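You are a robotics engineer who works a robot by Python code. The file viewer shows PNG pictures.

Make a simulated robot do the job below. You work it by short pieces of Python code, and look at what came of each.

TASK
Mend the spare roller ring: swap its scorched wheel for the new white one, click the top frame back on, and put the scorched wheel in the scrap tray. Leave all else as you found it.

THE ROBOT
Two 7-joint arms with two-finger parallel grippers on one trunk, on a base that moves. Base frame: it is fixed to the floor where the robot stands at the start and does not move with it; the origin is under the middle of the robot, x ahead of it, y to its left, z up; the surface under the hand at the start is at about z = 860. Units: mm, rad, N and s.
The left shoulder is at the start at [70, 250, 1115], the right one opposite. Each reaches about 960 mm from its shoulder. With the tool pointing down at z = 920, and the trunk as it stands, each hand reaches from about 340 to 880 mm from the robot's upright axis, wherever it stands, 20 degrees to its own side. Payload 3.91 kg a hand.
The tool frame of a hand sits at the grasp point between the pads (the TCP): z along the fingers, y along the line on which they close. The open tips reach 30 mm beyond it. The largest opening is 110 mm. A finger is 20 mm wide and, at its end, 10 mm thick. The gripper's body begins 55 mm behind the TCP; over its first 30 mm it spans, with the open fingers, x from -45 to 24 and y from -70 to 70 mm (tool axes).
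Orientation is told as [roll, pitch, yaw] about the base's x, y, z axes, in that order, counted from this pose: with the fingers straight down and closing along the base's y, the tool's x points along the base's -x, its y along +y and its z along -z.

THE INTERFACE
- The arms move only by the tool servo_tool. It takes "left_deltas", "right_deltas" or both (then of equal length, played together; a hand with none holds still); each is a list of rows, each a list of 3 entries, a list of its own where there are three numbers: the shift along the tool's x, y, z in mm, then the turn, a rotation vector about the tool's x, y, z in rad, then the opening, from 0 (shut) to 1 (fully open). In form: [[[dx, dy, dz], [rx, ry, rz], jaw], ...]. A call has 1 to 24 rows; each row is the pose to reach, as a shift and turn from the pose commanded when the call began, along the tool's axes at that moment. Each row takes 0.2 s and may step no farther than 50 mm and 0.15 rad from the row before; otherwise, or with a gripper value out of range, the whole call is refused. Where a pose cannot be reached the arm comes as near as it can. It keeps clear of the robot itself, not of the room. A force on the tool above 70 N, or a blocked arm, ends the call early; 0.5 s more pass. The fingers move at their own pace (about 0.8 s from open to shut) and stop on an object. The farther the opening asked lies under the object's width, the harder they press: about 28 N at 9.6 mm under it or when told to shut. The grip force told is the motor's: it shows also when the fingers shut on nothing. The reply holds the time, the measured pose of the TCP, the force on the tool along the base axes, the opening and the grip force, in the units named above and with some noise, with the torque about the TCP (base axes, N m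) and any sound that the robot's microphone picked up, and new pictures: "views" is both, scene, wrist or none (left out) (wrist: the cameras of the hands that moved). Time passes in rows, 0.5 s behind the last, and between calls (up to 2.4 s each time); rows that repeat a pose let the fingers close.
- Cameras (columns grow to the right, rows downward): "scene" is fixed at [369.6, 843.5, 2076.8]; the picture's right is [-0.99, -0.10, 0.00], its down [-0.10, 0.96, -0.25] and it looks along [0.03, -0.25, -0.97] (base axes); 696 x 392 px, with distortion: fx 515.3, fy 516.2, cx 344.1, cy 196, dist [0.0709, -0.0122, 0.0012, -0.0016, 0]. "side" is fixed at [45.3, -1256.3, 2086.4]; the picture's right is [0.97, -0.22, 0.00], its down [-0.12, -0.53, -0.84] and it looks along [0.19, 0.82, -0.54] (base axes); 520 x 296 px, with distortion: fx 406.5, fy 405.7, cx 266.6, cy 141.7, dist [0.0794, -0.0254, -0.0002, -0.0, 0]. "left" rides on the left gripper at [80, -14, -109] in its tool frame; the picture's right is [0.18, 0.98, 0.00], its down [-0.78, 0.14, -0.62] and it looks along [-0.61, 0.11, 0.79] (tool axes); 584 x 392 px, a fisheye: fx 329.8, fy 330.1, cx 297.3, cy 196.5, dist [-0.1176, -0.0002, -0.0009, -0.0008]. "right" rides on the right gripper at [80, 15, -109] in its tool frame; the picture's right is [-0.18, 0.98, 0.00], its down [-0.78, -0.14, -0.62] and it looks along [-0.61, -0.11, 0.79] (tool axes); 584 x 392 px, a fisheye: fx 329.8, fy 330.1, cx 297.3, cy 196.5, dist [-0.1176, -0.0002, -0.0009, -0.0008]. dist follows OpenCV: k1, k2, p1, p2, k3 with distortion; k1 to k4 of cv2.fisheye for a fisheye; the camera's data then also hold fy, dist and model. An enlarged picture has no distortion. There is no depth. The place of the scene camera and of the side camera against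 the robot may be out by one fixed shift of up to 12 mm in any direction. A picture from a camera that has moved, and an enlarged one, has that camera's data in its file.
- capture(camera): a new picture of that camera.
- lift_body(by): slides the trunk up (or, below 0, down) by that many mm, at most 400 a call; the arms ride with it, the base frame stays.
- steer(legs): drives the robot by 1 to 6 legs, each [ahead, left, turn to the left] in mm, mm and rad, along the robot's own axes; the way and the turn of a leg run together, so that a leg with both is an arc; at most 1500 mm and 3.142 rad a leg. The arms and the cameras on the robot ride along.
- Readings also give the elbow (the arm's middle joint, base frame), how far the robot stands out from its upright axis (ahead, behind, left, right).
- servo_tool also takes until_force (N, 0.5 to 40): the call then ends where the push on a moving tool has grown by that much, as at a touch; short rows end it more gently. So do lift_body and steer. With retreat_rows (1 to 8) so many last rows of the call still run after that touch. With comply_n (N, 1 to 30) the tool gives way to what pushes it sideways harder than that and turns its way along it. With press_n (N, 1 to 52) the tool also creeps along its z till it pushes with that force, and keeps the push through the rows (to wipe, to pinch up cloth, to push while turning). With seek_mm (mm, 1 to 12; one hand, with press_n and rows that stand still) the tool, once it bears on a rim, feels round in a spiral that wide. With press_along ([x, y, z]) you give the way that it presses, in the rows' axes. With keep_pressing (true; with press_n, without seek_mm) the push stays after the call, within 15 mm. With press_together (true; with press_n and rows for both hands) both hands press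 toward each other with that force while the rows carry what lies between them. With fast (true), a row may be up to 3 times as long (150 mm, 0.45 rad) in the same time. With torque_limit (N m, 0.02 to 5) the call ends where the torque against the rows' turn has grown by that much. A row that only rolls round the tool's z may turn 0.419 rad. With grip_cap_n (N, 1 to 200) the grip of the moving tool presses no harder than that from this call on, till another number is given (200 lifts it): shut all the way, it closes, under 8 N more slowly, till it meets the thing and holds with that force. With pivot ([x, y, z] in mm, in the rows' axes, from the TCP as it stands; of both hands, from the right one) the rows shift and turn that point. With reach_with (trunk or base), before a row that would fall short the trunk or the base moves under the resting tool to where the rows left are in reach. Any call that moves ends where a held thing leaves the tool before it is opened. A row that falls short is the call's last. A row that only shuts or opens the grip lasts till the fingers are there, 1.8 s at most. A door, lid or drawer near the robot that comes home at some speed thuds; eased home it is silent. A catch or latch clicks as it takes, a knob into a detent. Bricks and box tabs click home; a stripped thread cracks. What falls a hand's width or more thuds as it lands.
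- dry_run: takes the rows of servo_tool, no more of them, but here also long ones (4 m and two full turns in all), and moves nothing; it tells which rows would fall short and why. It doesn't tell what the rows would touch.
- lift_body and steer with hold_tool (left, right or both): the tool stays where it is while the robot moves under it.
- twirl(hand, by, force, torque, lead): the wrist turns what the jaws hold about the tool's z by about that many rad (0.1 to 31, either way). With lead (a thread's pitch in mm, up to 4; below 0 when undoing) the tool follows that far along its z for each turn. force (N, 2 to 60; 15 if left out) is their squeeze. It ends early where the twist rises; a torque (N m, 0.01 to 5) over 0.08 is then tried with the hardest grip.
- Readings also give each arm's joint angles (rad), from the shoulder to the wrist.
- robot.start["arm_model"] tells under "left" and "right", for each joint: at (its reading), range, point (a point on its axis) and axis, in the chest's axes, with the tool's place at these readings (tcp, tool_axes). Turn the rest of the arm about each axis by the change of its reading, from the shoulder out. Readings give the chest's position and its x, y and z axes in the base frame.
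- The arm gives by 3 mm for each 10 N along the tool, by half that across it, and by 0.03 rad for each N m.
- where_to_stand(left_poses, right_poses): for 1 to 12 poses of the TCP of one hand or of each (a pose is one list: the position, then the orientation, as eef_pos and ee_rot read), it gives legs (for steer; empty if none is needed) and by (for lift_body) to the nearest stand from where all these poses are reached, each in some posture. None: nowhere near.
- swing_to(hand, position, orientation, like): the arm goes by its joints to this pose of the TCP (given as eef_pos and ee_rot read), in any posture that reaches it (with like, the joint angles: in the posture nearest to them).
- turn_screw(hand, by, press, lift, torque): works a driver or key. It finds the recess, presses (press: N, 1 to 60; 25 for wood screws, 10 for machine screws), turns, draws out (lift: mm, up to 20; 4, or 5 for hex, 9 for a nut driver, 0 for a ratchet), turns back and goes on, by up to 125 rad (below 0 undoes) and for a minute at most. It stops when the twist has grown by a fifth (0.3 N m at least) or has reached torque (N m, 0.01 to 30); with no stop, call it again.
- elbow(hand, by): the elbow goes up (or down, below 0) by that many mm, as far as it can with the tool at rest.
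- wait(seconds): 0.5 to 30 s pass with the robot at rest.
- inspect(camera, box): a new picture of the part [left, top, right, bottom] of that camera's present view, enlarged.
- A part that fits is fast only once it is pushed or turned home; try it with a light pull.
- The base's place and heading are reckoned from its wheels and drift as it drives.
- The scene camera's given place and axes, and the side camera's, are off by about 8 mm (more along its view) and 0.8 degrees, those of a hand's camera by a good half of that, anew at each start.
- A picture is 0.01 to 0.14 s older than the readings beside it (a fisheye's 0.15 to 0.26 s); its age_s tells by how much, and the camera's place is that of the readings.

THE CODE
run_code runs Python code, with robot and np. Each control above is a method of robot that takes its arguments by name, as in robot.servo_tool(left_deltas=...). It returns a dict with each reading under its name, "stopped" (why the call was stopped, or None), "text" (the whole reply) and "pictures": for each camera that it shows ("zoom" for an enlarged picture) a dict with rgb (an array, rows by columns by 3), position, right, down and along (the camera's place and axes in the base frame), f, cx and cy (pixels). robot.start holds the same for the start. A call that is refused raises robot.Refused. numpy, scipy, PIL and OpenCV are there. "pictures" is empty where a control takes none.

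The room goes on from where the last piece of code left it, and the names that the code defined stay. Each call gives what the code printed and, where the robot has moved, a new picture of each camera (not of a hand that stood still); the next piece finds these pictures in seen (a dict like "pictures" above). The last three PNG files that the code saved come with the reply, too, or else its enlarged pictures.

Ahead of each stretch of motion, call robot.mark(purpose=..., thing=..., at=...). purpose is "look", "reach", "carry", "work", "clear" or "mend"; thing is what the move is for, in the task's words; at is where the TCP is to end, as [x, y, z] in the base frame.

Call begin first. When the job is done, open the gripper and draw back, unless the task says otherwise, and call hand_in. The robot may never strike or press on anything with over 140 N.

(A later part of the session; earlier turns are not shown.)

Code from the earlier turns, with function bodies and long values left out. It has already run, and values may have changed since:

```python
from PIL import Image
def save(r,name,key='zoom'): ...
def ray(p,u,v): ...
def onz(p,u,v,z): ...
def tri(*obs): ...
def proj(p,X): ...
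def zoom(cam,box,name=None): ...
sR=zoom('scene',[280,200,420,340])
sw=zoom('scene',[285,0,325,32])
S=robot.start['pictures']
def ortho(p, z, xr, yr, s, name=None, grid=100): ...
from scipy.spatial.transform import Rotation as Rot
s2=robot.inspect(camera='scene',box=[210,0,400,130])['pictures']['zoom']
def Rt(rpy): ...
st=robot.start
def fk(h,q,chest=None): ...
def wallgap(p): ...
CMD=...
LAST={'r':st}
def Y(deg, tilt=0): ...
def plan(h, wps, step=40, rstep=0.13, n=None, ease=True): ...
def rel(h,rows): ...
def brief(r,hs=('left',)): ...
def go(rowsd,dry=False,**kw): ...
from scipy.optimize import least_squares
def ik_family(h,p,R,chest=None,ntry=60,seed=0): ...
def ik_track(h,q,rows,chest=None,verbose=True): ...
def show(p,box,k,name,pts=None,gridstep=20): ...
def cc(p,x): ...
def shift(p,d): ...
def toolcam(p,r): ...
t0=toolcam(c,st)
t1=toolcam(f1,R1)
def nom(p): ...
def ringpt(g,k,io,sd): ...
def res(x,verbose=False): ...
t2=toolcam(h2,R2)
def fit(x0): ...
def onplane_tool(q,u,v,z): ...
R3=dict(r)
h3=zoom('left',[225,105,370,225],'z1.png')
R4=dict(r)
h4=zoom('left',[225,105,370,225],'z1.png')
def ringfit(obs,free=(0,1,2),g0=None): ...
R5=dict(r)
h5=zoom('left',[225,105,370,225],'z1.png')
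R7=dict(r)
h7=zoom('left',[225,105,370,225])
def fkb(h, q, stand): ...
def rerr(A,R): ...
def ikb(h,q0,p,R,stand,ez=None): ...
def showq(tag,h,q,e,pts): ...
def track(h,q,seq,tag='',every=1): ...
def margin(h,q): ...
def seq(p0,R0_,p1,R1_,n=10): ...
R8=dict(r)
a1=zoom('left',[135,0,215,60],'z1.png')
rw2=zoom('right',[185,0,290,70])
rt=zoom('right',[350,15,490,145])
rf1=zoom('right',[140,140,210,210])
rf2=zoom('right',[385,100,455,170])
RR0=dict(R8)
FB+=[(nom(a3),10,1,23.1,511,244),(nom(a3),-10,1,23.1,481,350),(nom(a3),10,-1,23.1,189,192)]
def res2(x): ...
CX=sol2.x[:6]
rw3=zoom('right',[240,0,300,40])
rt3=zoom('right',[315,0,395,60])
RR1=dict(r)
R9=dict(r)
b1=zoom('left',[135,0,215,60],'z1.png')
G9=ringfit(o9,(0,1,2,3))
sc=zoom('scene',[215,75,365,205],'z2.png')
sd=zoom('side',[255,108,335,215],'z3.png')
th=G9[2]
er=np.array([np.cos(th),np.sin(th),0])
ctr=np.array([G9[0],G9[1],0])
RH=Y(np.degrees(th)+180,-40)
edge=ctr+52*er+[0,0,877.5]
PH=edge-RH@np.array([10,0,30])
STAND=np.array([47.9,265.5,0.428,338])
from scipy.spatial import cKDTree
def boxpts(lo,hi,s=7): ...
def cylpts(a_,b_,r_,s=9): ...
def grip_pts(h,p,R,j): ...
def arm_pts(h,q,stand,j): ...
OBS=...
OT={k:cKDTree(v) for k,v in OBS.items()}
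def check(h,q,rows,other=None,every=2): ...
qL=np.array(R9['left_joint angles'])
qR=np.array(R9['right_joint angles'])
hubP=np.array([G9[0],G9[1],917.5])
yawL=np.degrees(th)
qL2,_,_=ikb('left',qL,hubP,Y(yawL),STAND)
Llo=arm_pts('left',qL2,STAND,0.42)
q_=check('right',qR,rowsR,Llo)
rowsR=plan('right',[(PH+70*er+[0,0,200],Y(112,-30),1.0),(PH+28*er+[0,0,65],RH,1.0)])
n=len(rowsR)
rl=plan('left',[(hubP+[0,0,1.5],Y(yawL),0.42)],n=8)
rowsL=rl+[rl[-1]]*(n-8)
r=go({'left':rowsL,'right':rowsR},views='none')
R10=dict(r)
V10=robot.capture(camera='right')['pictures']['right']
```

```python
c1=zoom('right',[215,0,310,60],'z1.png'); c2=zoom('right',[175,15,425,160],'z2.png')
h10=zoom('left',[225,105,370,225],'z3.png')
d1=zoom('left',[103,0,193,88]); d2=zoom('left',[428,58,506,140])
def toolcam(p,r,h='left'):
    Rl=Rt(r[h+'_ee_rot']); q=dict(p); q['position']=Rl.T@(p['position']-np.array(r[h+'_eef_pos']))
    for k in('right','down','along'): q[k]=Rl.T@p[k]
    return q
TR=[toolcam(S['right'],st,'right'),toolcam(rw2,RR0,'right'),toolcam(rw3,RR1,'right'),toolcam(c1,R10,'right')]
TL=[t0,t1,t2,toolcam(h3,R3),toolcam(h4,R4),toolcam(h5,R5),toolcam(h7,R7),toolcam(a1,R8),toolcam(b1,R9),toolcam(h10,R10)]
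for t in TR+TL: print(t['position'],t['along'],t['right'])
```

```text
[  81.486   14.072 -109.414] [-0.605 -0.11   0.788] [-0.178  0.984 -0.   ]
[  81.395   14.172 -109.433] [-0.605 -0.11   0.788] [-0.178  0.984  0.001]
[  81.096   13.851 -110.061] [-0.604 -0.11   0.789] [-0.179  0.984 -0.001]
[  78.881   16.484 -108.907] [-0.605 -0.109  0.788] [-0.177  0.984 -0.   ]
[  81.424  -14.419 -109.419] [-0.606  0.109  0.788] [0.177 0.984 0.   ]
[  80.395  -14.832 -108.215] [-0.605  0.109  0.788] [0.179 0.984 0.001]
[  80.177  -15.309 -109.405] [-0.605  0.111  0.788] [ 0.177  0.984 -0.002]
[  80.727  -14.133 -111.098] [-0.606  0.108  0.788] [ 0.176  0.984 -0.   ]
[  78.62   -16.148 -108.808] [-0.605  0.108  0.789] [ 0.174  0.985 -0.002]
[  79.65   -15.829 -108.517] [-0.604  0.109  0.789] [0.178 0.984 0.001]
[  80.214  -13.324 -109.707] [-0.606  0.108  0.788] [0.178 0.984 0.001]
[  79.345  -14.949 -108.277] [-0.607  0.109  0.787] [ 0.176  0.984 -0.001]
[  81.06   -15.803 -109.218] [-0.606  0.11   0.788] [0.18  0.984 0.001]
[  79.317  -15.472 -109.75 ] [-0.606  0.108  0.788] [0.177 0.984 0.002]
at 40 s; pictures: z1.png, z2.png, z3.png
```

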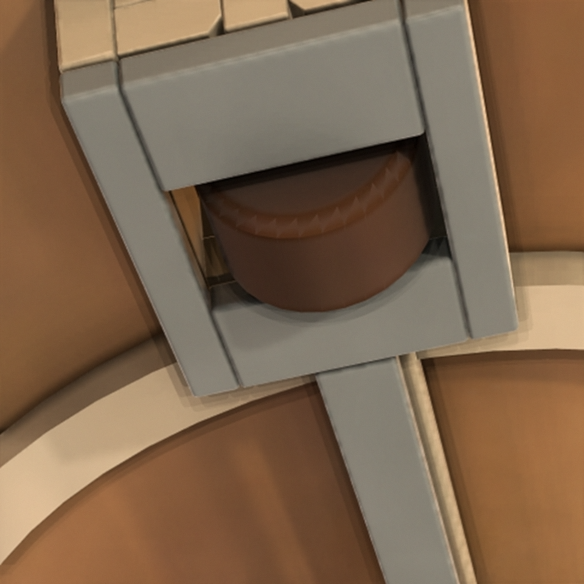

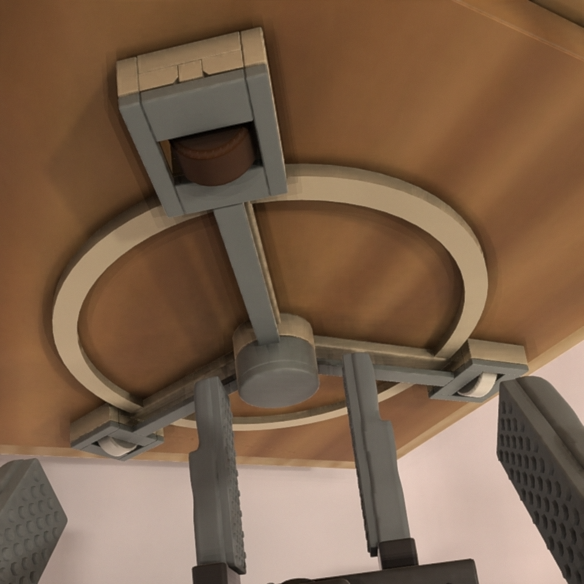

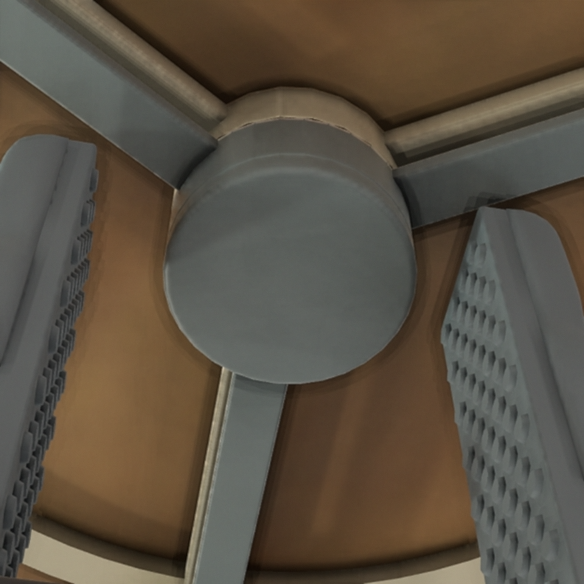

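```python
def meancam(T):
    return {'position':np.mean([t['position'] for t in T],0),**{k:np.mean([t[k] for t in T],0) for k in('right','down','along')}}
NOM={'left':meancam(TL),'right':meancam(TR)}
NOM['right']['position']=(NOM['right']['position']+NOM['left']['position']*[1,-1,1])/2
print(NOM)
def tc(p,h,cx=None):
    q=dict(p); q.update(NOM[h]); return q if cx is None else cc(q,cx)
# refit left finger offset with the mean nominal
FL=[(p,fx,sg,hw,u,w) for p,fx,sg,hw,u,w in FB]
print('left finger residual px',[(proj(tc(p,'left',CX),(fx,sg*(hw+0.85),30))-(u,w)).round(0) for p,fx,sg,hw,u,w in FL])
FR=[(rf1,10,-1,55,279,165),(rf1,-10,-1,55,392,387),(rf2,10,1,55,172,197),(rf2,-10,1,55,161,440)]
OR=[(c1,0,1,1,62,100),(c1,0,1,-1,468,8),(c1,0,0,-1,517,330),(c1,0,0,1,193,396),(c2,0,1,1,118,100),(c2,0,0,-1,287,192),(c2,1,1,-1,70,443),(c2,2,1,1,528,373)]
def resR(x):
    cx=x[:6]; g=G9.copy(); g[:4]+=x[6:10]; R=[]
    for p,k,io,sd_,u,w in OR: R+=list((proj(cc(p,cx),ringpt(g,k,io,sd_))-(u,w))/max(2,p['f']/600))
    R+=list((proj(cc(c2,cx),(g[0],g[1],g[3]+10.6))-(278,385))/2)
    for p,fx,sg,hw,u,w in FR: R+=list((proj(tc(p,'right',cx),(fx,sg*(hw+0.85),30))-(u,w))/(p['f']/400))
    return np.array(R+list(cx[:3]/2.5)+list(cx[3:]/0.005)+list(x[6:10]/[1.5,1.5,0.01,1]))
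sR_=least_squares(resR,np.zeros(10),x_scale=[1,1,1,.002,.002,.002,1,1,.01,1],loss='soft_l1',f_scale=2); print(sR_.x,sR_.fun.round(1)); CXR=sR_.x[:6]
def hub_in_tool(p,pts,r_=15.95):
    q=tc(p,'left',CX)
    def f(y):
        P=np.array([onplane_tool(q,u,v,y[2]) for u,v in pts])[:,:2]; return np.hypot(*(P-y[:2]).T)-r_
    s=least_squares(f,[0,0,22]); return s.x
Image.fromarray(np.hstack([d1['rgb'],d2['rgb']]).astype(np.uint8)).save('z1.png')
print('hub now',hub_in_tool(h10,[(164,275),(290,383),(416,275),(292,165),(200,349),(378,351)]))
print('hub at touch',hub_in_tool(h5,[(143,280),(272,389),(405,280),(274,163),(180,356),(366,356)]))
```

```text
{'left': {'position': array([  80.093,  -15.022, -109.241]), 'right': array([0.177, 0.984, 0.   ]), 'down': array([-0.776,  0.14 , -0.615]), 'along': array([-0.606,  0.109,  0.788])}, 'right': {'position': array([  80.404,   14.833, -109.348]), 'right': array([-0.178,  0.984, -0.   ]), 'down': array([-0.776, -0.141, -0.615]), 'along': array([-0.605, -0.11 ,  0.789])}}
left finger residual px [array([  4., -10.]), array([ 3., -6.]), array([ 3., -5.]), array([ 3., -5.]), array([ 3., -5.]), array([ 5., -7.]), array([ 5., -9.]), array([ 5., -6.]), array([ 5., -7.]), array([ 1., -3.]), array([ 5., -6.])]
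[ 3.95  -1.304 12.526 -0.001  0.001 -0.002 -1.126 -0.43  -0.006  0.954] [ 0.2 -0.7 -1.1 -0.   0.4 -0.3  0.3 -0.4  0.6  3.5  0.3  0.2 -0.6  0.9 -0.5 -1.7 -0.1  1.1  0.1 -1.3  0.7  0.7 -0.1 -0.7 -0.2  2.   1.6 -0.5  5.  -0.2  0.3
 -0.4 -0.8 -0.3 -0.6  1. ]
hub now [-2.862  1.538 24.867]
hub at touch [-0.19  -1.013 19.246]
at 40 s; pictures: z1.png
```

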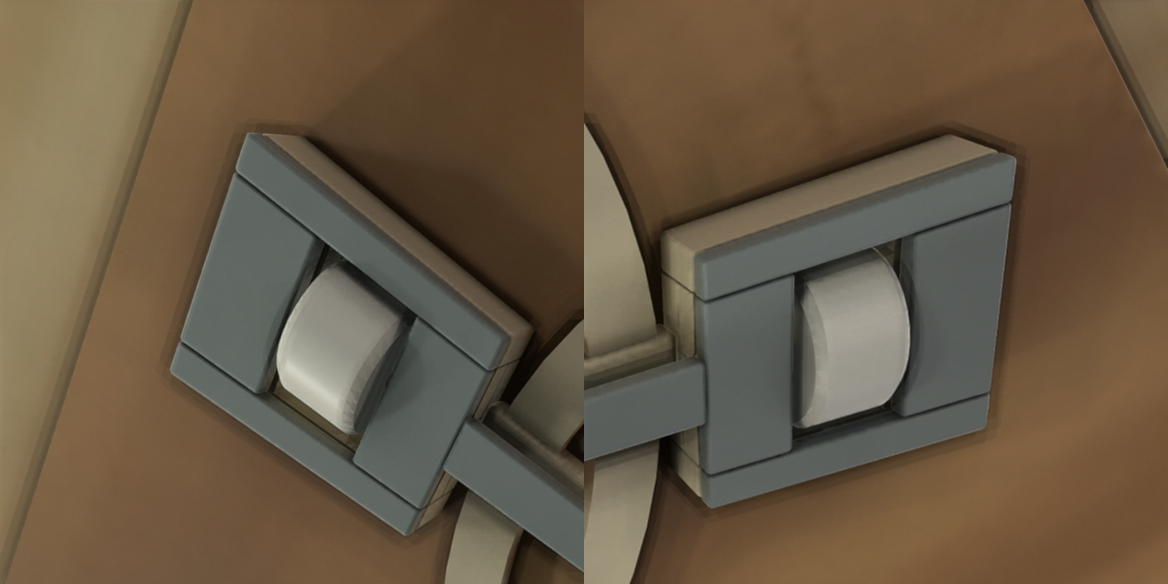

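```python
def fitT(cx0,FF,h):
    def f(y):
        cx=cx0.copy(); cx[:2]+=y
        return np.concatenate([(proj(tc(p,h,cx),(fx,sg*(hw+0.85),30))-(u,w))/(p['f']/400) for p,fx,sg,hw,u,w in FF])
    s=least_squares(f,[0,0]); cx=cx0.copy(); cx[:2]+=s.x; print(h,s.x,np.sqrt(np.mean(s.fun**2))); return cx
CT={'left':fitT(CX,FL,'left'),'right':fitT(CXR,FR,'right')}
CW={'left':CX,'right':CXR}
CMD['right'][0]=CMD['right'][0]+0.6*(np.array(R10['right_eef_pos'])-CMD['right'][0])
PH2=PH+[-1,-0.4,0]
rows=plan('right',[(PH2+2*er+[0,0,9],RH,1.0)],step=22)
rows+=[(PH2+[0,0,d],RH,1.0) for d in (5,3,1.5,0,-1.5,-3)]
r=go({'right':rows},views='none',until_force=3); R11=dict(r)
c3=zoom('right',[120,60,480,230],'z1.png'); zoom('side',[222,105,272,145],'z2.png'); zoom('left',[130,130,460,270],'z3.png');
```

```text
left [ 0.543 -0.86 ] 0.4171794779114267
right [0.039 0.054] 0.9427594563130267
right pos [403.8, 669.3, 905.9] rot [-0.002, -0.695, 2.305] F [-0.3, 1.3, 2.9] T [0.04, 0.03, -0.01] w 109.9 grip 0.0
  q [0.794, -0.07, -1.461, 0.962, 1.47, -0.845, -1.108] elbow [452.5, 228.5, 1176.4] wallgap 726
  t 44.1 stopped None chest [50.2, 269.2, 1451.9] ["right joints allow a turn about the tool's z of: [4.189, -1.745]"]
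at 44 s; pictures: scene, right, side, z1.png, z2.png, z3.png
```

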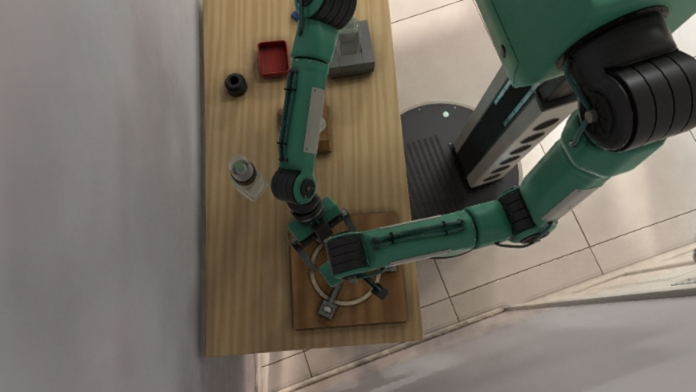

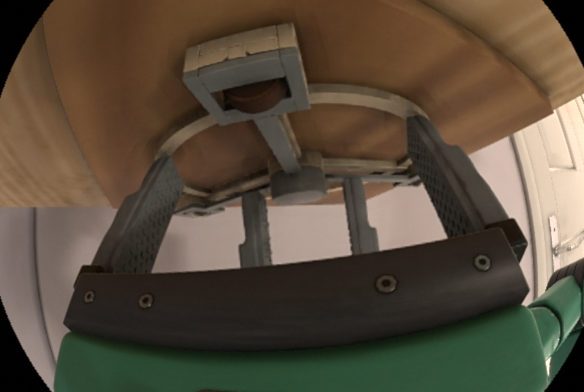

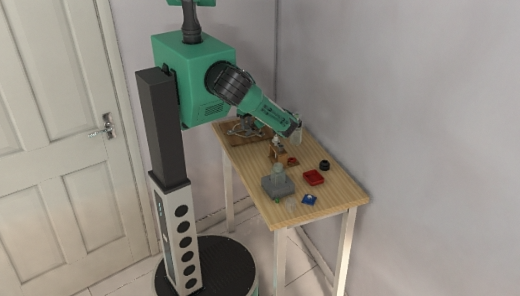

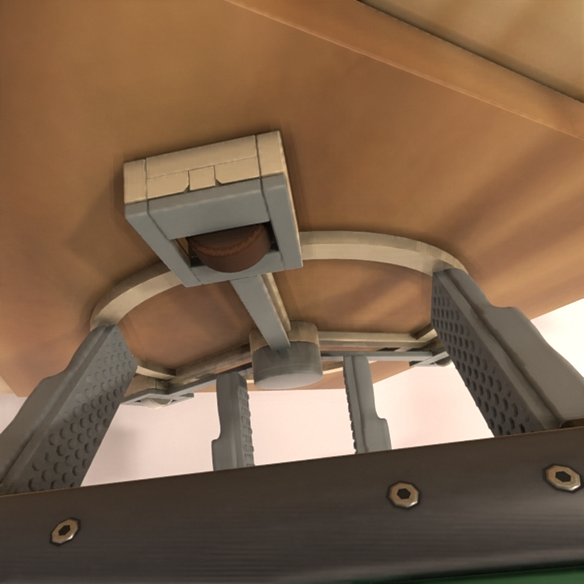

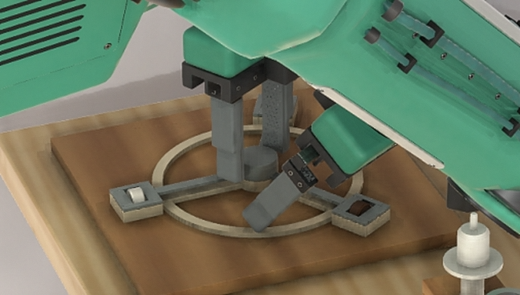

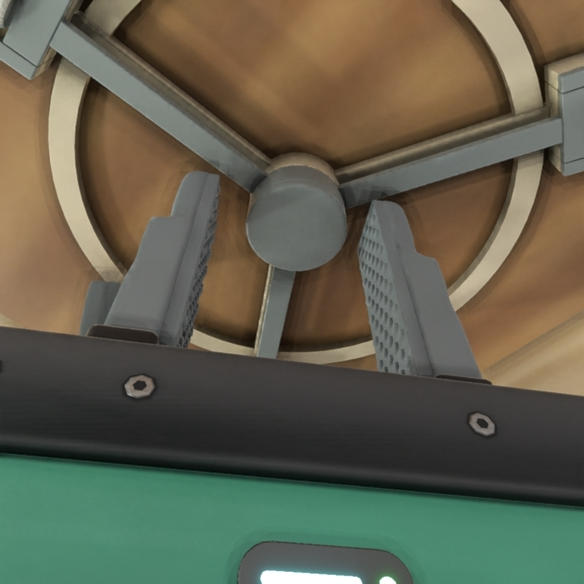

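```python
robot.mark(purpose='work',thing='roller ring',at=[404,669,905])
dw=-np.sin(np.radians(12))*er+np.array([0,0,-np.cos(np.radians(12))])
pa=(RH.T@dw).tolist()
r=robot.servo_tool(right_deltas=[[[0,0,0],[0,0,0],1.0]]*4,press_n=30,press_along=pa,keep_pressing=True,views='none'); LAST['r']=r; brief(r,('right','left')); R12=dict(r)
h12=zoom('left',[225,105,370,225],'z1.png'); d3=zoom('left',[103,0,193,88]); d4=zoom('left',[428,58,506,140])
Image.fromarray(np.hstack([d3['rgb'],d4['rgb']]).astype(np.uint8)).save('z2.png')
c4=zoom('right',[120,10,480,230],'z3.png')
```

```text
right pos [404.7, 668.8, 904.8] rot [0.002, -0.709, 2.306] F [1.8, -7.2, 29.6] T [-0.01, 0.26, 0.05] w 109.9 grip 0.1
  q [0.787, -0.082, -1.445, 0.932, 1.487, -0.846, -1.147] elbow [451.6, 230.6, 1176.9] wallgap 723
left pos [360.1, 713.8, 919.6] rot [-0.004, 0.006, -0.832] F [0.2, 0.2, 0.3] T [-0.02, 0.0, 0.0] w 46.3 grip 0.0
  q [0.037, 0.141, -0.052, 1.74, 0.141, -1.772, -1.18] elbow [17.0, 585.4, 1058.5] wallgap 217
  t 45.1 stopped None chest [48.5, 265.8, 1453.9] ["right joints allow a turn about the tool's z of: [4.189, -1.745]"]
at 45 s; pictures: scene, side, z1.png, z2.png, z3.png
```

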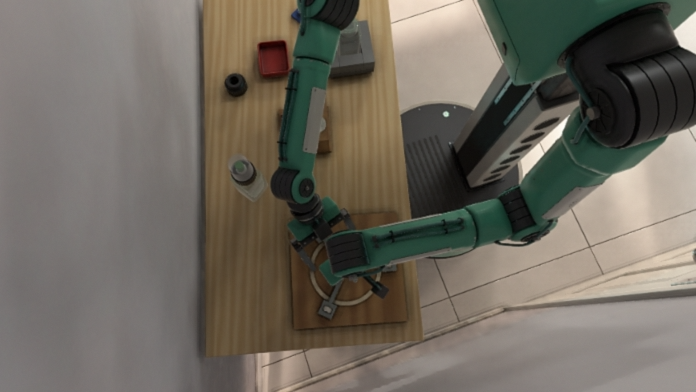

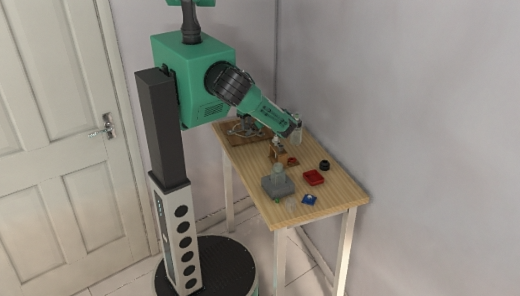

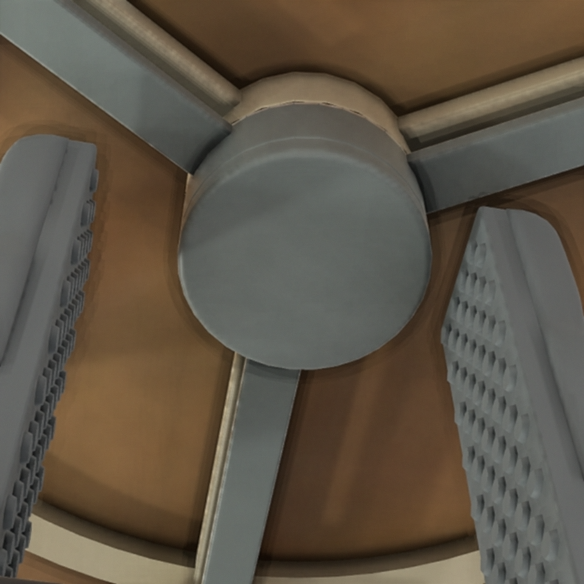

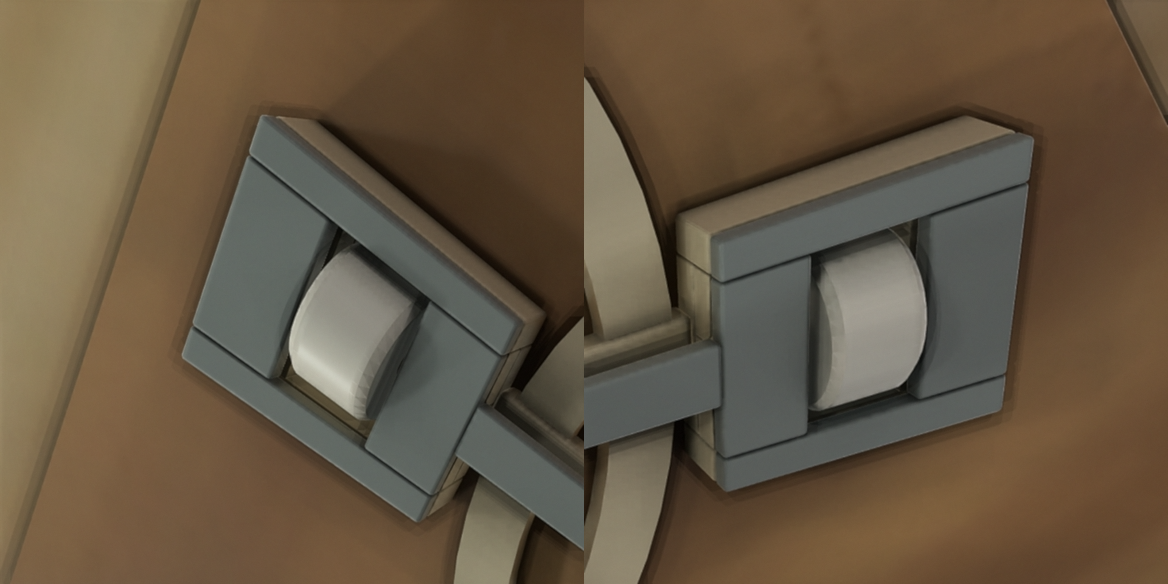

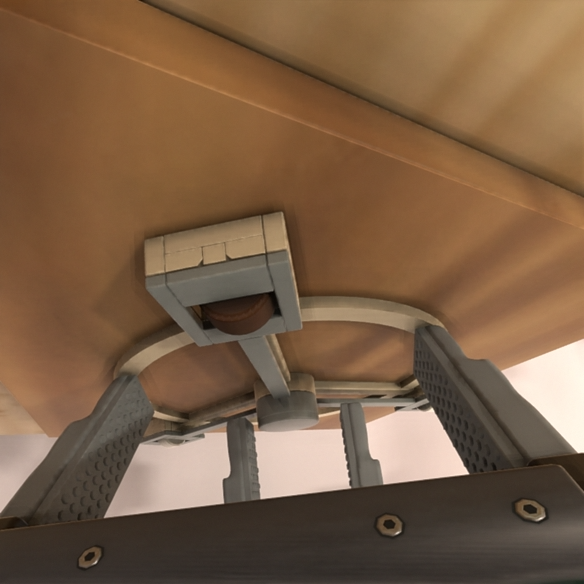

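```python
def local(k,io,sd_,z=0):
    a_=k*2*np.pi/3; e=np.array([np.cos(a_),np.sin(a_),0]); t=np.array([-e[1],e[0],0])
    return e*(84+io*31.8)+t*sd_*15.9+[0,0,z]
def ring_in_tool(obs,hubobs=(),h='left',full=False,y0=None,R00=None):
    # frame: x along the scorched arm, z up, origin on the frame's top face; nominal: tool x = -ring x, tool z = -ring z
    R00=np.diag([-1.,1,-1]) if R00 is None else R00
    def pose(y): return y[:3],R00@Rot.from_rotvec(y[3:6]).as_matrix()
    def f(y):
        t,R=pose(y); out=[]
        for p,X,u,v in obs: out+=list((proj(tc(p,h,CT[h]),t+R@X)-(u,v))/(p['f']/800))
        for p,u,v in hubobs:
            o,d=ray(tc(p,h,CT[h]),u,v); o=R.T@(o-t); d=R.T@d; X=o+d*(10.6-o[2])/d[2]; out.append((np.hypot(X[0],X[1])-15.95)/0.25)
        return np.r_[out,y[3:5]/(0.05 if full else 0.004)]
    s=least_squares(f,np.r_[0,0,32,0,0,0] if y0 is None else y0,x_scale=[1,1,1,.01,.01,.01],loss='soft_l1',f_scale=2)
    print('t',s.x[:3].round(2),'rot deg',np.degrees(s.x[3:]).round(2),'rms',np.sqrt(np.mean(s.fun**2)).round(2)); return s.x
ob=[(d3,local(2,1,-1),262,114),(d3,local(2,0,-1),523,323),(d3,local(2,0,1),419,521),(d3,local(2,1,1),182,354),(d4,local(1,0,1),131,236),(d4,local(1,1,1),449,135),(d4,local(1,1,-1),418,409),(d4,local(1,0,-1),143,491)]
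hb=[(h12,179,262),(h12,431,262),(h12,305,150),(h12,305,369)]
y12=ring_in_tool(ob,hb); ring_in_tool(ob,hb,full=True); ring_in_tool(ob)
def hub_in_tool(p,pts,r_=15.95,z=None):
    q=tc(p,'left',CT['left'])
    def f(y):
        P=np.array([onplane_tool(q,u,v,y[2] if z is None else z) for u,v in pts])[:,:2]; return np.hypot(*(P-y[:2]).T)-r_
    return least_squares(f,[0,0,22]).x
print(hub_in_tool(h5,[(143,280),(272,389),(405,280),(274,163),(180,356),(366,356)]))
```

```text
t [ 0.39  3.48 36.3 ] rot deg [ 0.13 -0.26 -0.27] rms 1.38
t [ 0.41  3.43 35.98] rot deg [ 0.2  -0.67 -0.26] rms 1.3
t [ 0.41  3.48 36.47] rot deg [ 0.13 -0.15 -0.27] rms 1.41
[ 0.573 -0.599 19.775]
at 45 s; pictures: none, as the robot has not moved
```

```python
robot.mark(purpose='reach',thing='top frame',at=[363,716,915])
Rl=CMD['left'][1]; P0=CMD['left'][0].copy(); Pg=P0+Rl@np.array([0.4,3.5,5.0])
r=go({'left':[(P0+Rl@np.array([0.4,3.0,2.5]),Rl,0.42),(Pg,Rl,0.38),(Pg,Rl,0.38),(Pg,Rl,0.0),(Pg,Rl,0.0)]},views='none'); brief(r,('right',)); R13=dict(r)
h13=zoom('left',[225,105,370,225],'z1.png'); d5=zoom('left',[100,0,190,90]); d6=zoom('left',[428,60,508,142])
Image.fromarray(np.hstack([d5['rgb'],d6['rgb']]).astype(np.uint8)).save('z2.png')
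c5=zoom('right',[230,130,390,270],'z3.png')
```

```text
left pos [363.9, 715.4, 915.8] rot [-0.004, 0.007, -0.831] F [-0.2, -0.8, 1.3] T [-0.01, -0.01, 0.01] w 30.5 grip 28.0
  q [0.044, 0.141, -0.056, 1.717, 0.141, -1.759, -1.18] elbow [18.7, 588.6, 1058.7] wallgap 215
  t 46.4 stopped None chest [48.2, 265.7, 1453.6] ["left joints allow a turn about the tool's z of: [2.443, -1.222]"]
right pos [404.7, 668.8, 904.8] rot [0.002, -0.709, 2.306] F [1.6, -7.7, 29.6] T [-0.01, 0.21, -0.03] w 109.9 grip 0.0
  q [0.787, -0.082, -1.445, 0.932, 1.489, -0.848, -1.147] elbow [451.6, 230.6, 1176.9] wallgap 723
  t 46.4 stopped None chest [48.2, 265.7, 1453.6] ["left joints allow a turn about the tool's z of: [2.443, -1.222]"]
at 46 s; pictures: scene, left, side, z1.png, z2.png, z3.png
```

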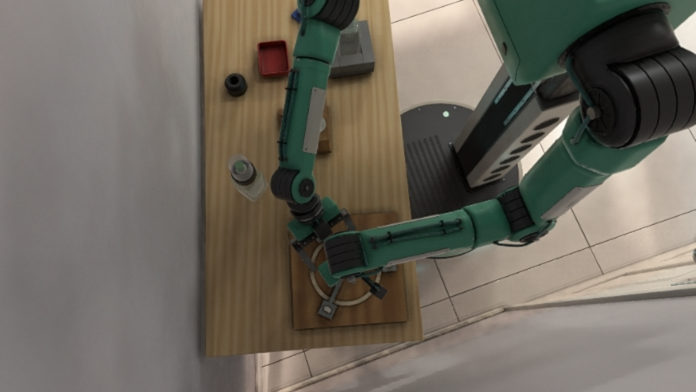

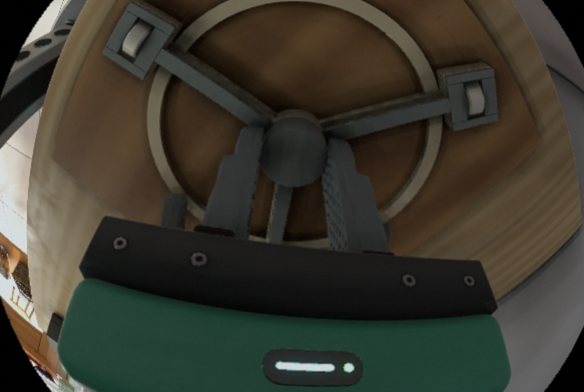

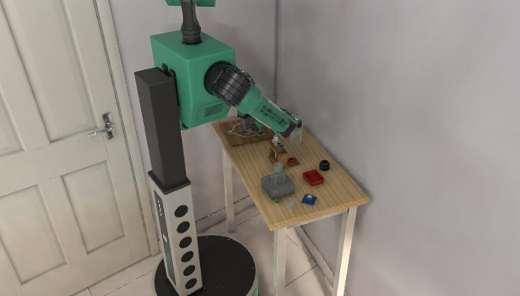

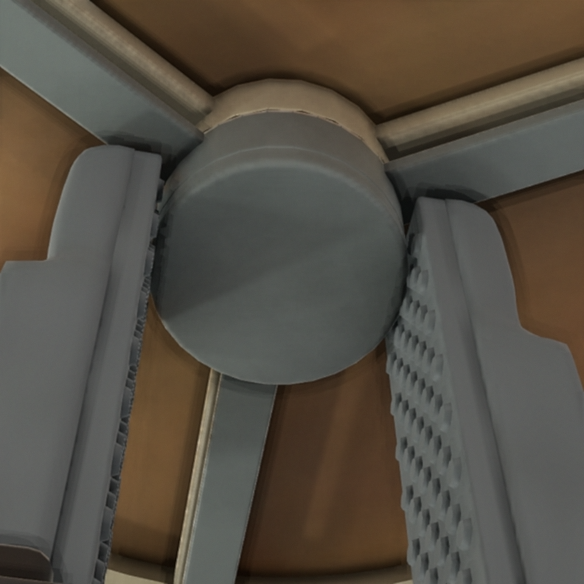

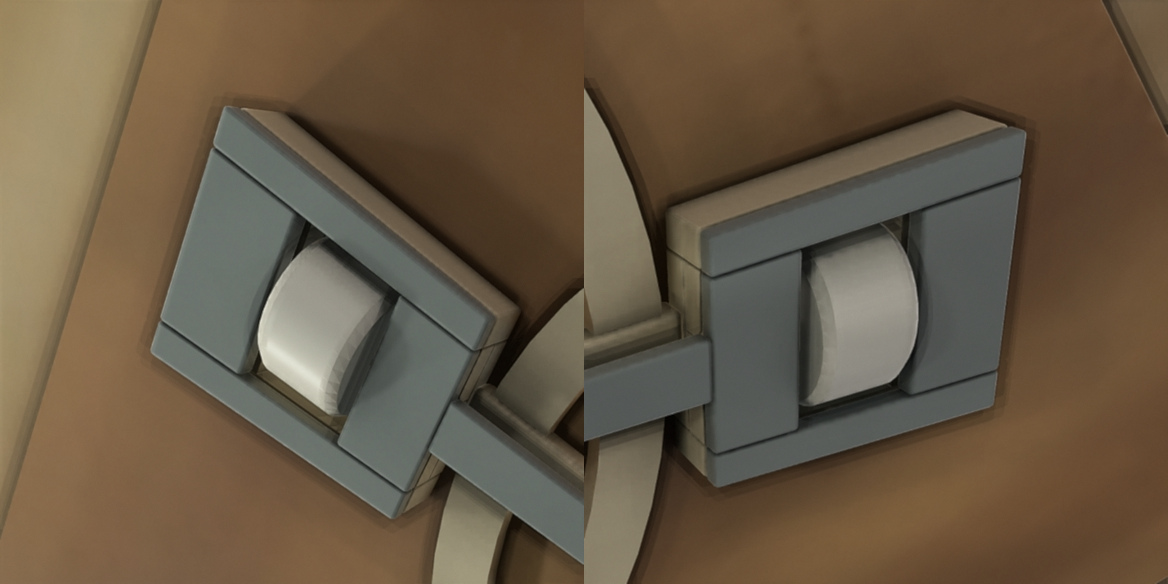

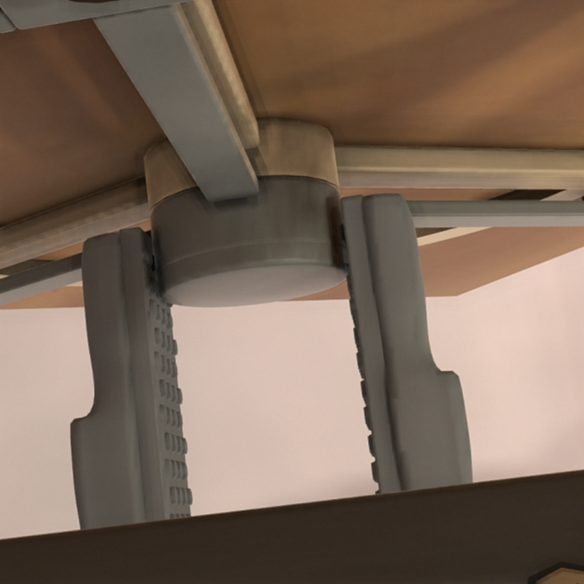

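```python
robot.mark(purpose='work',thing='top frame',at=[364,715,931])
rows=[(Pg+np.array([0,0,d]),Rl,0.0) for d in (1.5,3,4.5,6,7)]
r=go({'left':rows},views='none',until_force=22); brief(r,('right',)); R14=dict(r)
c6=zoom('right',[120,10,480,230],'z1.png'); c7=zoom('right',[230,130,390,270],'z2.png'); h14=zoom('left',[225,105,370,225],'z3.png')
```

```text
left pos [363.2, 717.2, 920.2] rot [-0.007, 0.005, -0.833] F [-0.5, -2.4, 1.4] T [-0.07, 0.05, 0.01] w 30.5 grip 28.3
  q [0.049, 0.145, -0.052, 1.73, 0.148, -1.777, -1.182] elbow [18.9, 590.7, 1059.0] wallgap 213
  t 48.6 stopped None chest [48.3, 265.9, 1453.6] ["left joints allow a turn about the tool's z of: [2.443, -1.222]", 'heard: pop']
right pos [404.6, 669.5, 904.3] rot [0.0, -0.71, 2.308] F [2.0, -5.6, 27.7] T [0.03, 0.23, 0.04] w 109.9 grip 0.1
  q [0.787, -0.084, -1.443, 0.929, 1.491, -0.848, -1.15] elbow [451.6, 230.6, 1176.9] wallgap 723
  t 48.6 stopped None chest [48.3, 265.9, 1453.6] ["left joints allow a turn about the tool's z of: [2.443, -1.222]", 'heard: pop']
at 49 s; pictures: scene, left, side, z1.png, z2.png, z3.png
```

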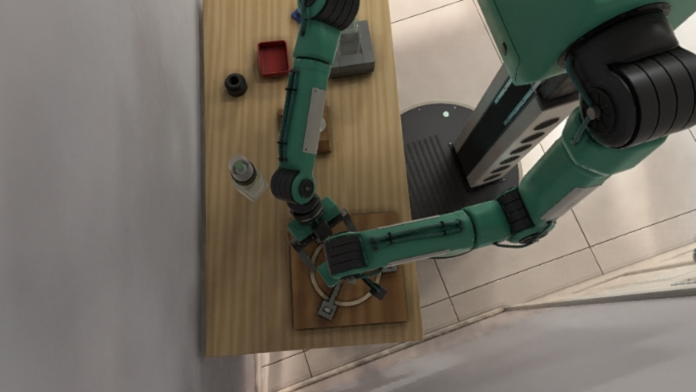

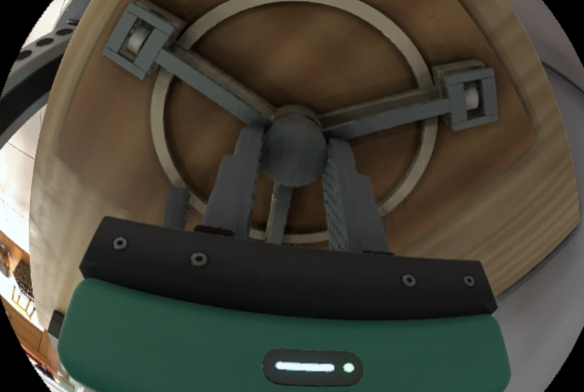

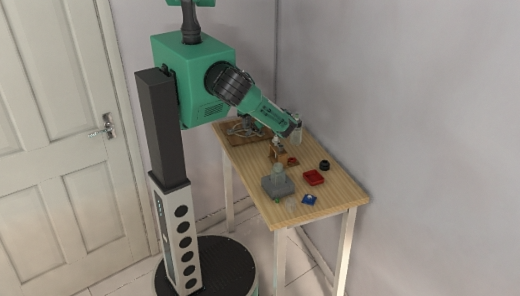

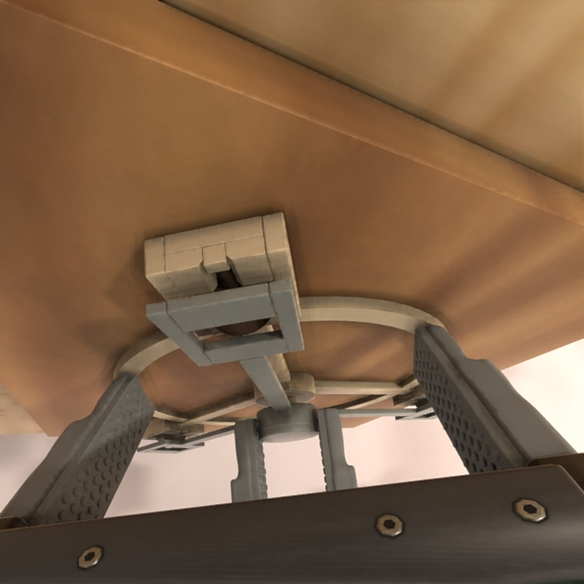

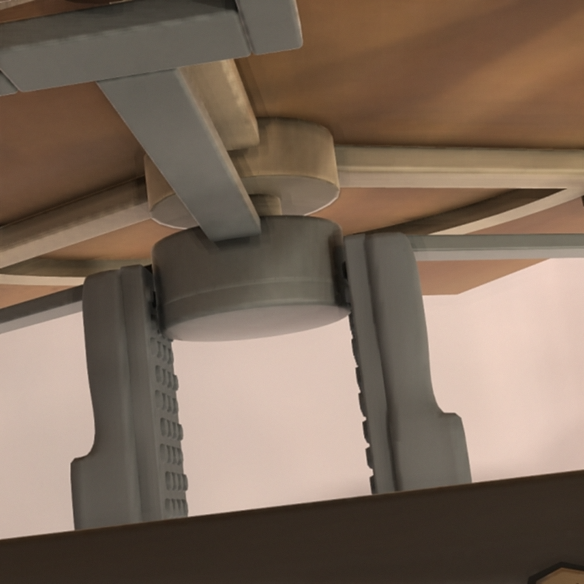

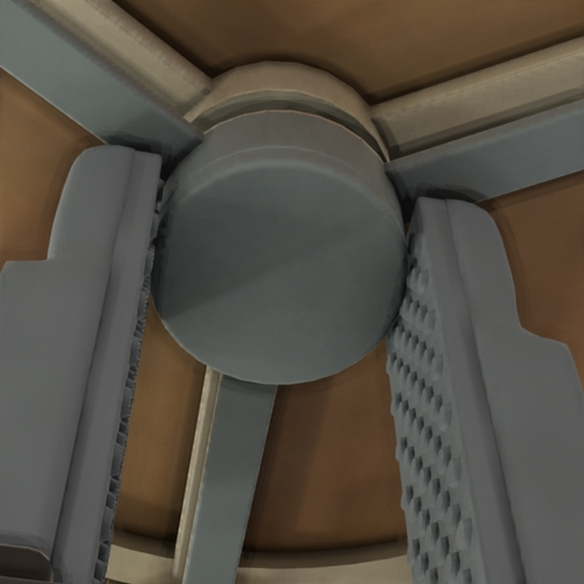

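```python
robot.mark(purpose='carry',thing='top frame',at=[364,715,936])
rows=[(Pg+np.array([0,-0.7,d]),Rl,0.0) for d in (10,14,18,21)]
r=go({'left':rows},views='none'); brief(r,('right',)); R15=dict(r)
c6=zoom('right',[120,10,480,230],'z1.png'); c7=zoom('right',[230,130,390,270],'z2.png'); 
d7=zoom('left',[100,0,190,90]); d8=zoom('left',[428,60,508,142])
Image.fromarray(np.hstack([d7['rgb'],d8['rgb']]).astype(np.uint8)).save('z3.png')
```

```text
left pos [363.8, 717.8, 934.6] rot [-0.003, 0.007, -0.832] F [0.4, -0.4, -1.2] T [0.01, 0.02, -0.02] w 30.5 grip 28.5
  q [0.054, 0.148, -0.052, 1.761, 0.15, -1.812, -1.176] elbow [22.7, 591.7, 1057.3] wallgap 214
  t 49.7 stopped None chest [50.4, 265.7, 1451.7] ["left joints allow a turn about the tool's z of: [2.443, -1.222]"]
right pos [404.6, 669.6, 904.3] rot [0.0, -0.71, 2.308] F [1.9, -6.2, 28.3] T [0.0, 0.18, 0.05] w 109.9 grip 0.1
  q [0.787, -0.082, -1.443, 0.932, 1.489, -0.846, -1.148] elbow [451.6, 230.6, 1176.9] wallgap 723
  t 49.7 stopped None chest [50.4, 265.7, 1451.7] ["left joints allow a turn about the tool's z of: [2.443, -1.222]"]
at 50 s; pictures: scene, left, side, z1.png, z2.png, z3.png
```

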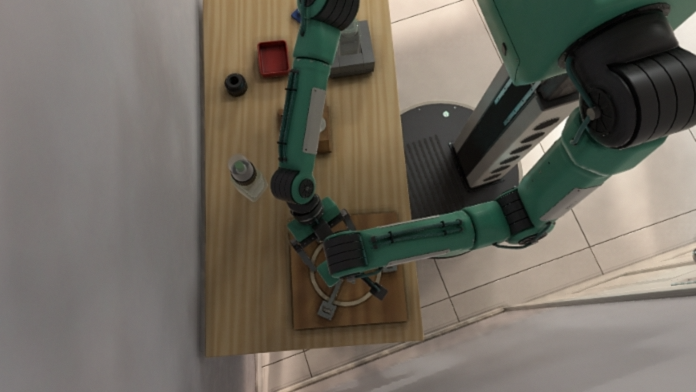

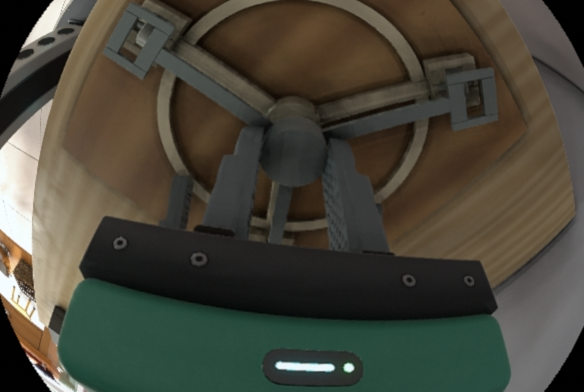

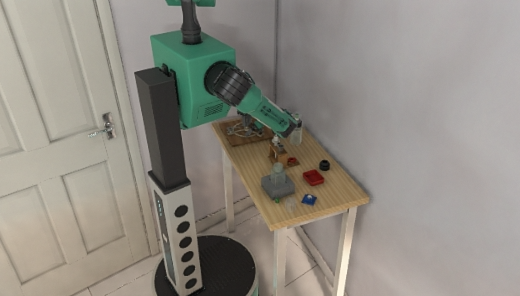

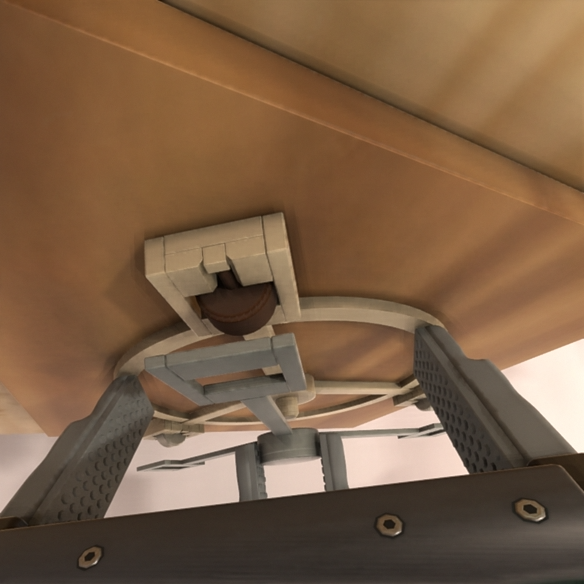

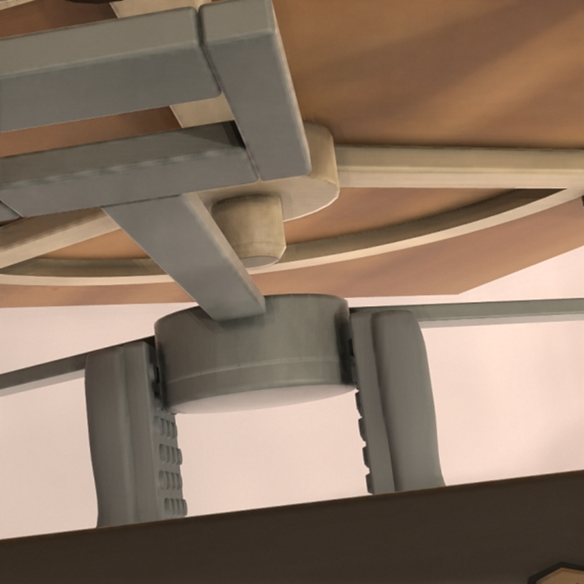

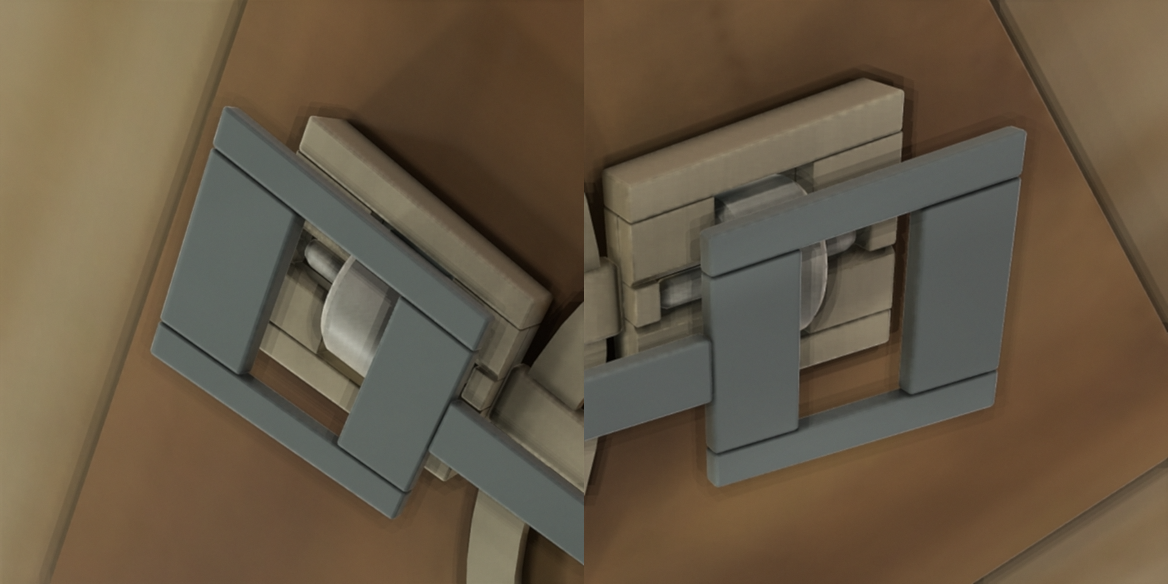

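```python
def top_pts(p,R):
    P=[]
    for k in range(3):
        a_=k*2*np.pi/3; Rk=Rot.from_rotvec([0,0,a_]).as_matrix()
        P+=[boxpts((16,-4,-3),(84,4,0),5)@Rk.T,boxpts((84,-16,-3),(116,16,0),5)@Rk.T]
    P=np.vstack(P)@np.diag([-1.,1,-1]).T+[0,0,31]
    return P@R.T+p
def check2(qL,qR,rowsL,rowsR,top=True):
    out=[]
    best={k:(999,0) for k in OT}
    for i,((p,R,j),(p2,R2_,j2)) in enumerate(zip(rowsL,rowsR)):
        qL,e,pl=ikb('left',qL,p,R,STAND); qR,e2,pr=ikb('right',qR,p2,R2_,STAND)
        A=arm_pts('left',qL,STAND,0.29); B=arm_pts('right',qR,STAND,j2); T=cKDTree(B)
        out.append((i,round(float(T.query(A)[0].min())),round(float(T.query(top_pts(p,R))[0].min())) if top else None))
        for k,Tk in OT.items():
            d=Tk.query(B,distance_upper_bound=200)[0].min()
            if d<best[k][0]: best[k]=(round(float(d)),i)
    print(out); print(best); print('L',qL.round(2),pl[3].round(0),round(wallgap(pl[3])),round(e,1),'R',qR.round(2),pr[3].round(0),round(e2,1))
STAND=np.array([47.9,263.5,0.428,338])
CMD['right']=[np.array([404.4,669.4,904.6])+dw*3,RH,1.0]
pocket=ctr+100*er; yawP=np.degrees(th)+270
c0=CMD['right'][0].copy()
rowsR=[(c0-dw*5,RH,1.0),(c0-dw*12,RH,1.0)]
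sv=CMD['right']; CMD['right']=list(rowsR[-1])
rowsR+=plan('right',[(PH+18*er+[0,0,45],RH,1.0),(pocket+12*er+[0,0,968],Y(168,-20),0.6),(pocket+[0,0,948],Y(yawP),0.28)]); CMD['right']=sv
rowsR.append(rowsR[-1])
park=np.array([238,692,945.])
rl=plan('left',[(park,Rl,0.0)],n=8); hold=tuple(CMD['left'])
rowsL=[hold]*5+rl; rowsL+=[rl[-1]]*(len(rowsR)-len(rowsL)); print(len(rowsR))
check2(np.array(R15['left_joint angles']),np.array(R15['right_joint angles']),rowsL,rowsR)
print('top frame wall gap',min(wallgap(p) for p in top_pts(park,Rl)))
```

```text
21
[(0, 23, 29), (1, 22, 36), (2, 29, 40), (3, 37, 43), (4, 34, 43), (5, 35, 38), (6, 43, 29), (7, 52, 37), (8, 61, 45), (9, 70, 57), (10, 79, 75), (11, 84, 90), (12, 81, 99), (13, 72, 100), (14, 65, 97), (15, 58, 95), (16, 54, 92), (17, 51, 89), (18, 51, 86), (19, 51, 85), (20, 51, 85)]
{'tall': (4, 5), 'rack': (35, 0), 'bottle': (82, 0), 'cup': (999, 0), 'cap': (999, 0)}
L [-0.26  0.19  0.04  2.07  0.2  -1.8  -1.2 ] [-101.  557. 1069.] 193 0.0 R [ 1.1  -0.21 -1.84  1.02  1.24 -1.21 -2.09] [ 484.  302. 1274.] 0.0
top frame wall gap 119.15398868237207
at 50 s; pictures: none, as the robot has not moved
```

```python
rowsR=[(c0-dw*5,RH,1.0),(c0-dw*12,RH,1.0)]
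sv=CMD['right']; CMD['right']=list(rowsR[-1])
rowsR+=plan('right',[(PH+14*er+[0,0,42],Y(132,-33),1.0),(pocket+4*er+[0,0,966],Y(150,-6),0.6),(pocket+[0,0,948],Y(yawP),0.28)]); CMD['right']=sv
rowsR.append(rowsR[-1])
rl=plan('left',[(park,Rl,0.0)],n=7)
rowsL=[hold]*4+rl; rowsL+=[rl[-1]]*(len(rowsR)-len(rowsL)); print(len(rowsR))
check2(np.array(R15['left_joint angles']),np.array(R15['right_joint angles']),rowsL,rowsR)
for i,(p,R,j) in enumerate(rowsR[:10]): print(i,(p+R@np.array([10,0,30])).round(0),rowsL[i][0].round(0))
go({'left':rowsL,'right':rowsR},dry=True)
```

```text
22
[(0, 23, 29), (1, 22, 36), (2, 23, 40), (3, 24, 41), (4, 27, 35), (5, 37, 23), (6, 41, 29), (7, 48, 38), (8, 61, 56), (9, 77, 74), (10, 84, 86), (11, 81, 90), (12, 74, 94), (13, 66, 96), (14, 59, 98), (15, 52, 98), (16, 48, 95), (17, 46, 93), (18, 47, 89), (19, 49, 87), (20, 51, 85), (21, 51, 85)]
{'tall': (26, 0), 'rack': (35, 0), 'bottle': (82, 0), 'cup': (999, 0), 'cap': (999, 0)}
L [-0.26  0.19  0.04  2.07  0.2  -1.8  -1.2 ] [-101.  557. 1069.] 193 0.0 R [ 1.12 -0.22 -1.86  1.02  1.27 -1.19 -2.09] [ 485.  304. 1279.] 0.0
0 [397. 678. 877.] [365. 718. 935.]
1 [398. 677. 884.] [365. 718. 935.]
2 [404. 671. 903.] [365. 718. 935.]
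3 [412. 662. 921.] [365. 718. 935.]
4 [419. 654. 926.] [354. 716. 936.]
5 [426. 647. 930.] [331. 711. 938.]
6 [432. 642. 933.] [308. 707. 939.]
7 [436. 638. 934.] [286. 702. 941.]
8 [439. 636. 935.] [263. 697. 943.]
9 [439. 637. 935.] [246. 694. 944.]
every row is in reach
at 50 s; pictures: scene, side
```

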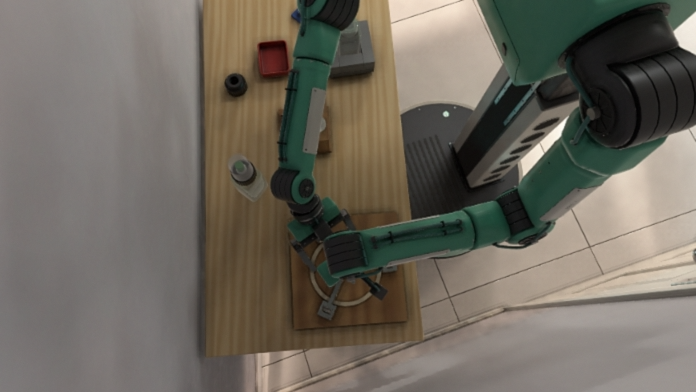

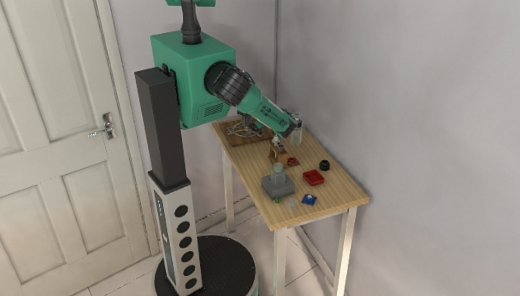

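```python
park=np.array([252,712,943.])
rl=plan('left',[(park,Rl,0.0)],n=7)
rowsL=[hold]*4+rl; rowsL+=[rl[-1]]*(len(rowsR)-len(rowsL))
robot.mark(purpose='reach',thing='scorched wheel',at=[430,642,914])
r=go({'left':rowsL,'right':rowsR},views='none'); R16=dict(r)
V16=robot.capture(camera='right')['pictures']['right']
uv=proj(cc(V16,CXR),pocket+[0,0,885]); print(uv)
e1=zoom('right',[uv[0]-45,uv[1]-45,uv[0]+45,uv[1]+45],'z1.png')
e2=zoom('right',[210,90,380,220],'z2.png')
```

```text
left pos [250.6, 710.8, 942.7] rot [-0.004, 0.007, -0.832] F [-0.5, -0.1, 0.4] T [0.0, -0.01, 0.02] w 30.5 grip 28.2
  q [-0.225, 0.208, 0.049, 2.032, 0.213, -1.81, -1.208] elbow [-90.8, 569.9, 1066.2] wallgap 186
right pos [428.3, 642.4, 938.2] rot [0.006, -0.003, -2.411] F [-0.4, 0.0, -0.5] T [0.0, -0.01, 0.02] w 30.9 grip 0.1
  q [1.11, -0.225, -1.88, 1.014, 1.267, -1.187, -2.077] elbow [481.1, 307.1, 1275.9] wallgap 667
  t 54.7 stopped None chest [50.5, 268.8, 1453.3] ["left joints allow a turn about the tool's z of: [2.618, -1.222]", "right joints allow a turn about the tool's z of: [5.236, -0.873]"]
[294.551 127.567]
at 55 s; pictures: scene, right, left, side, z1.png, z2.png
```

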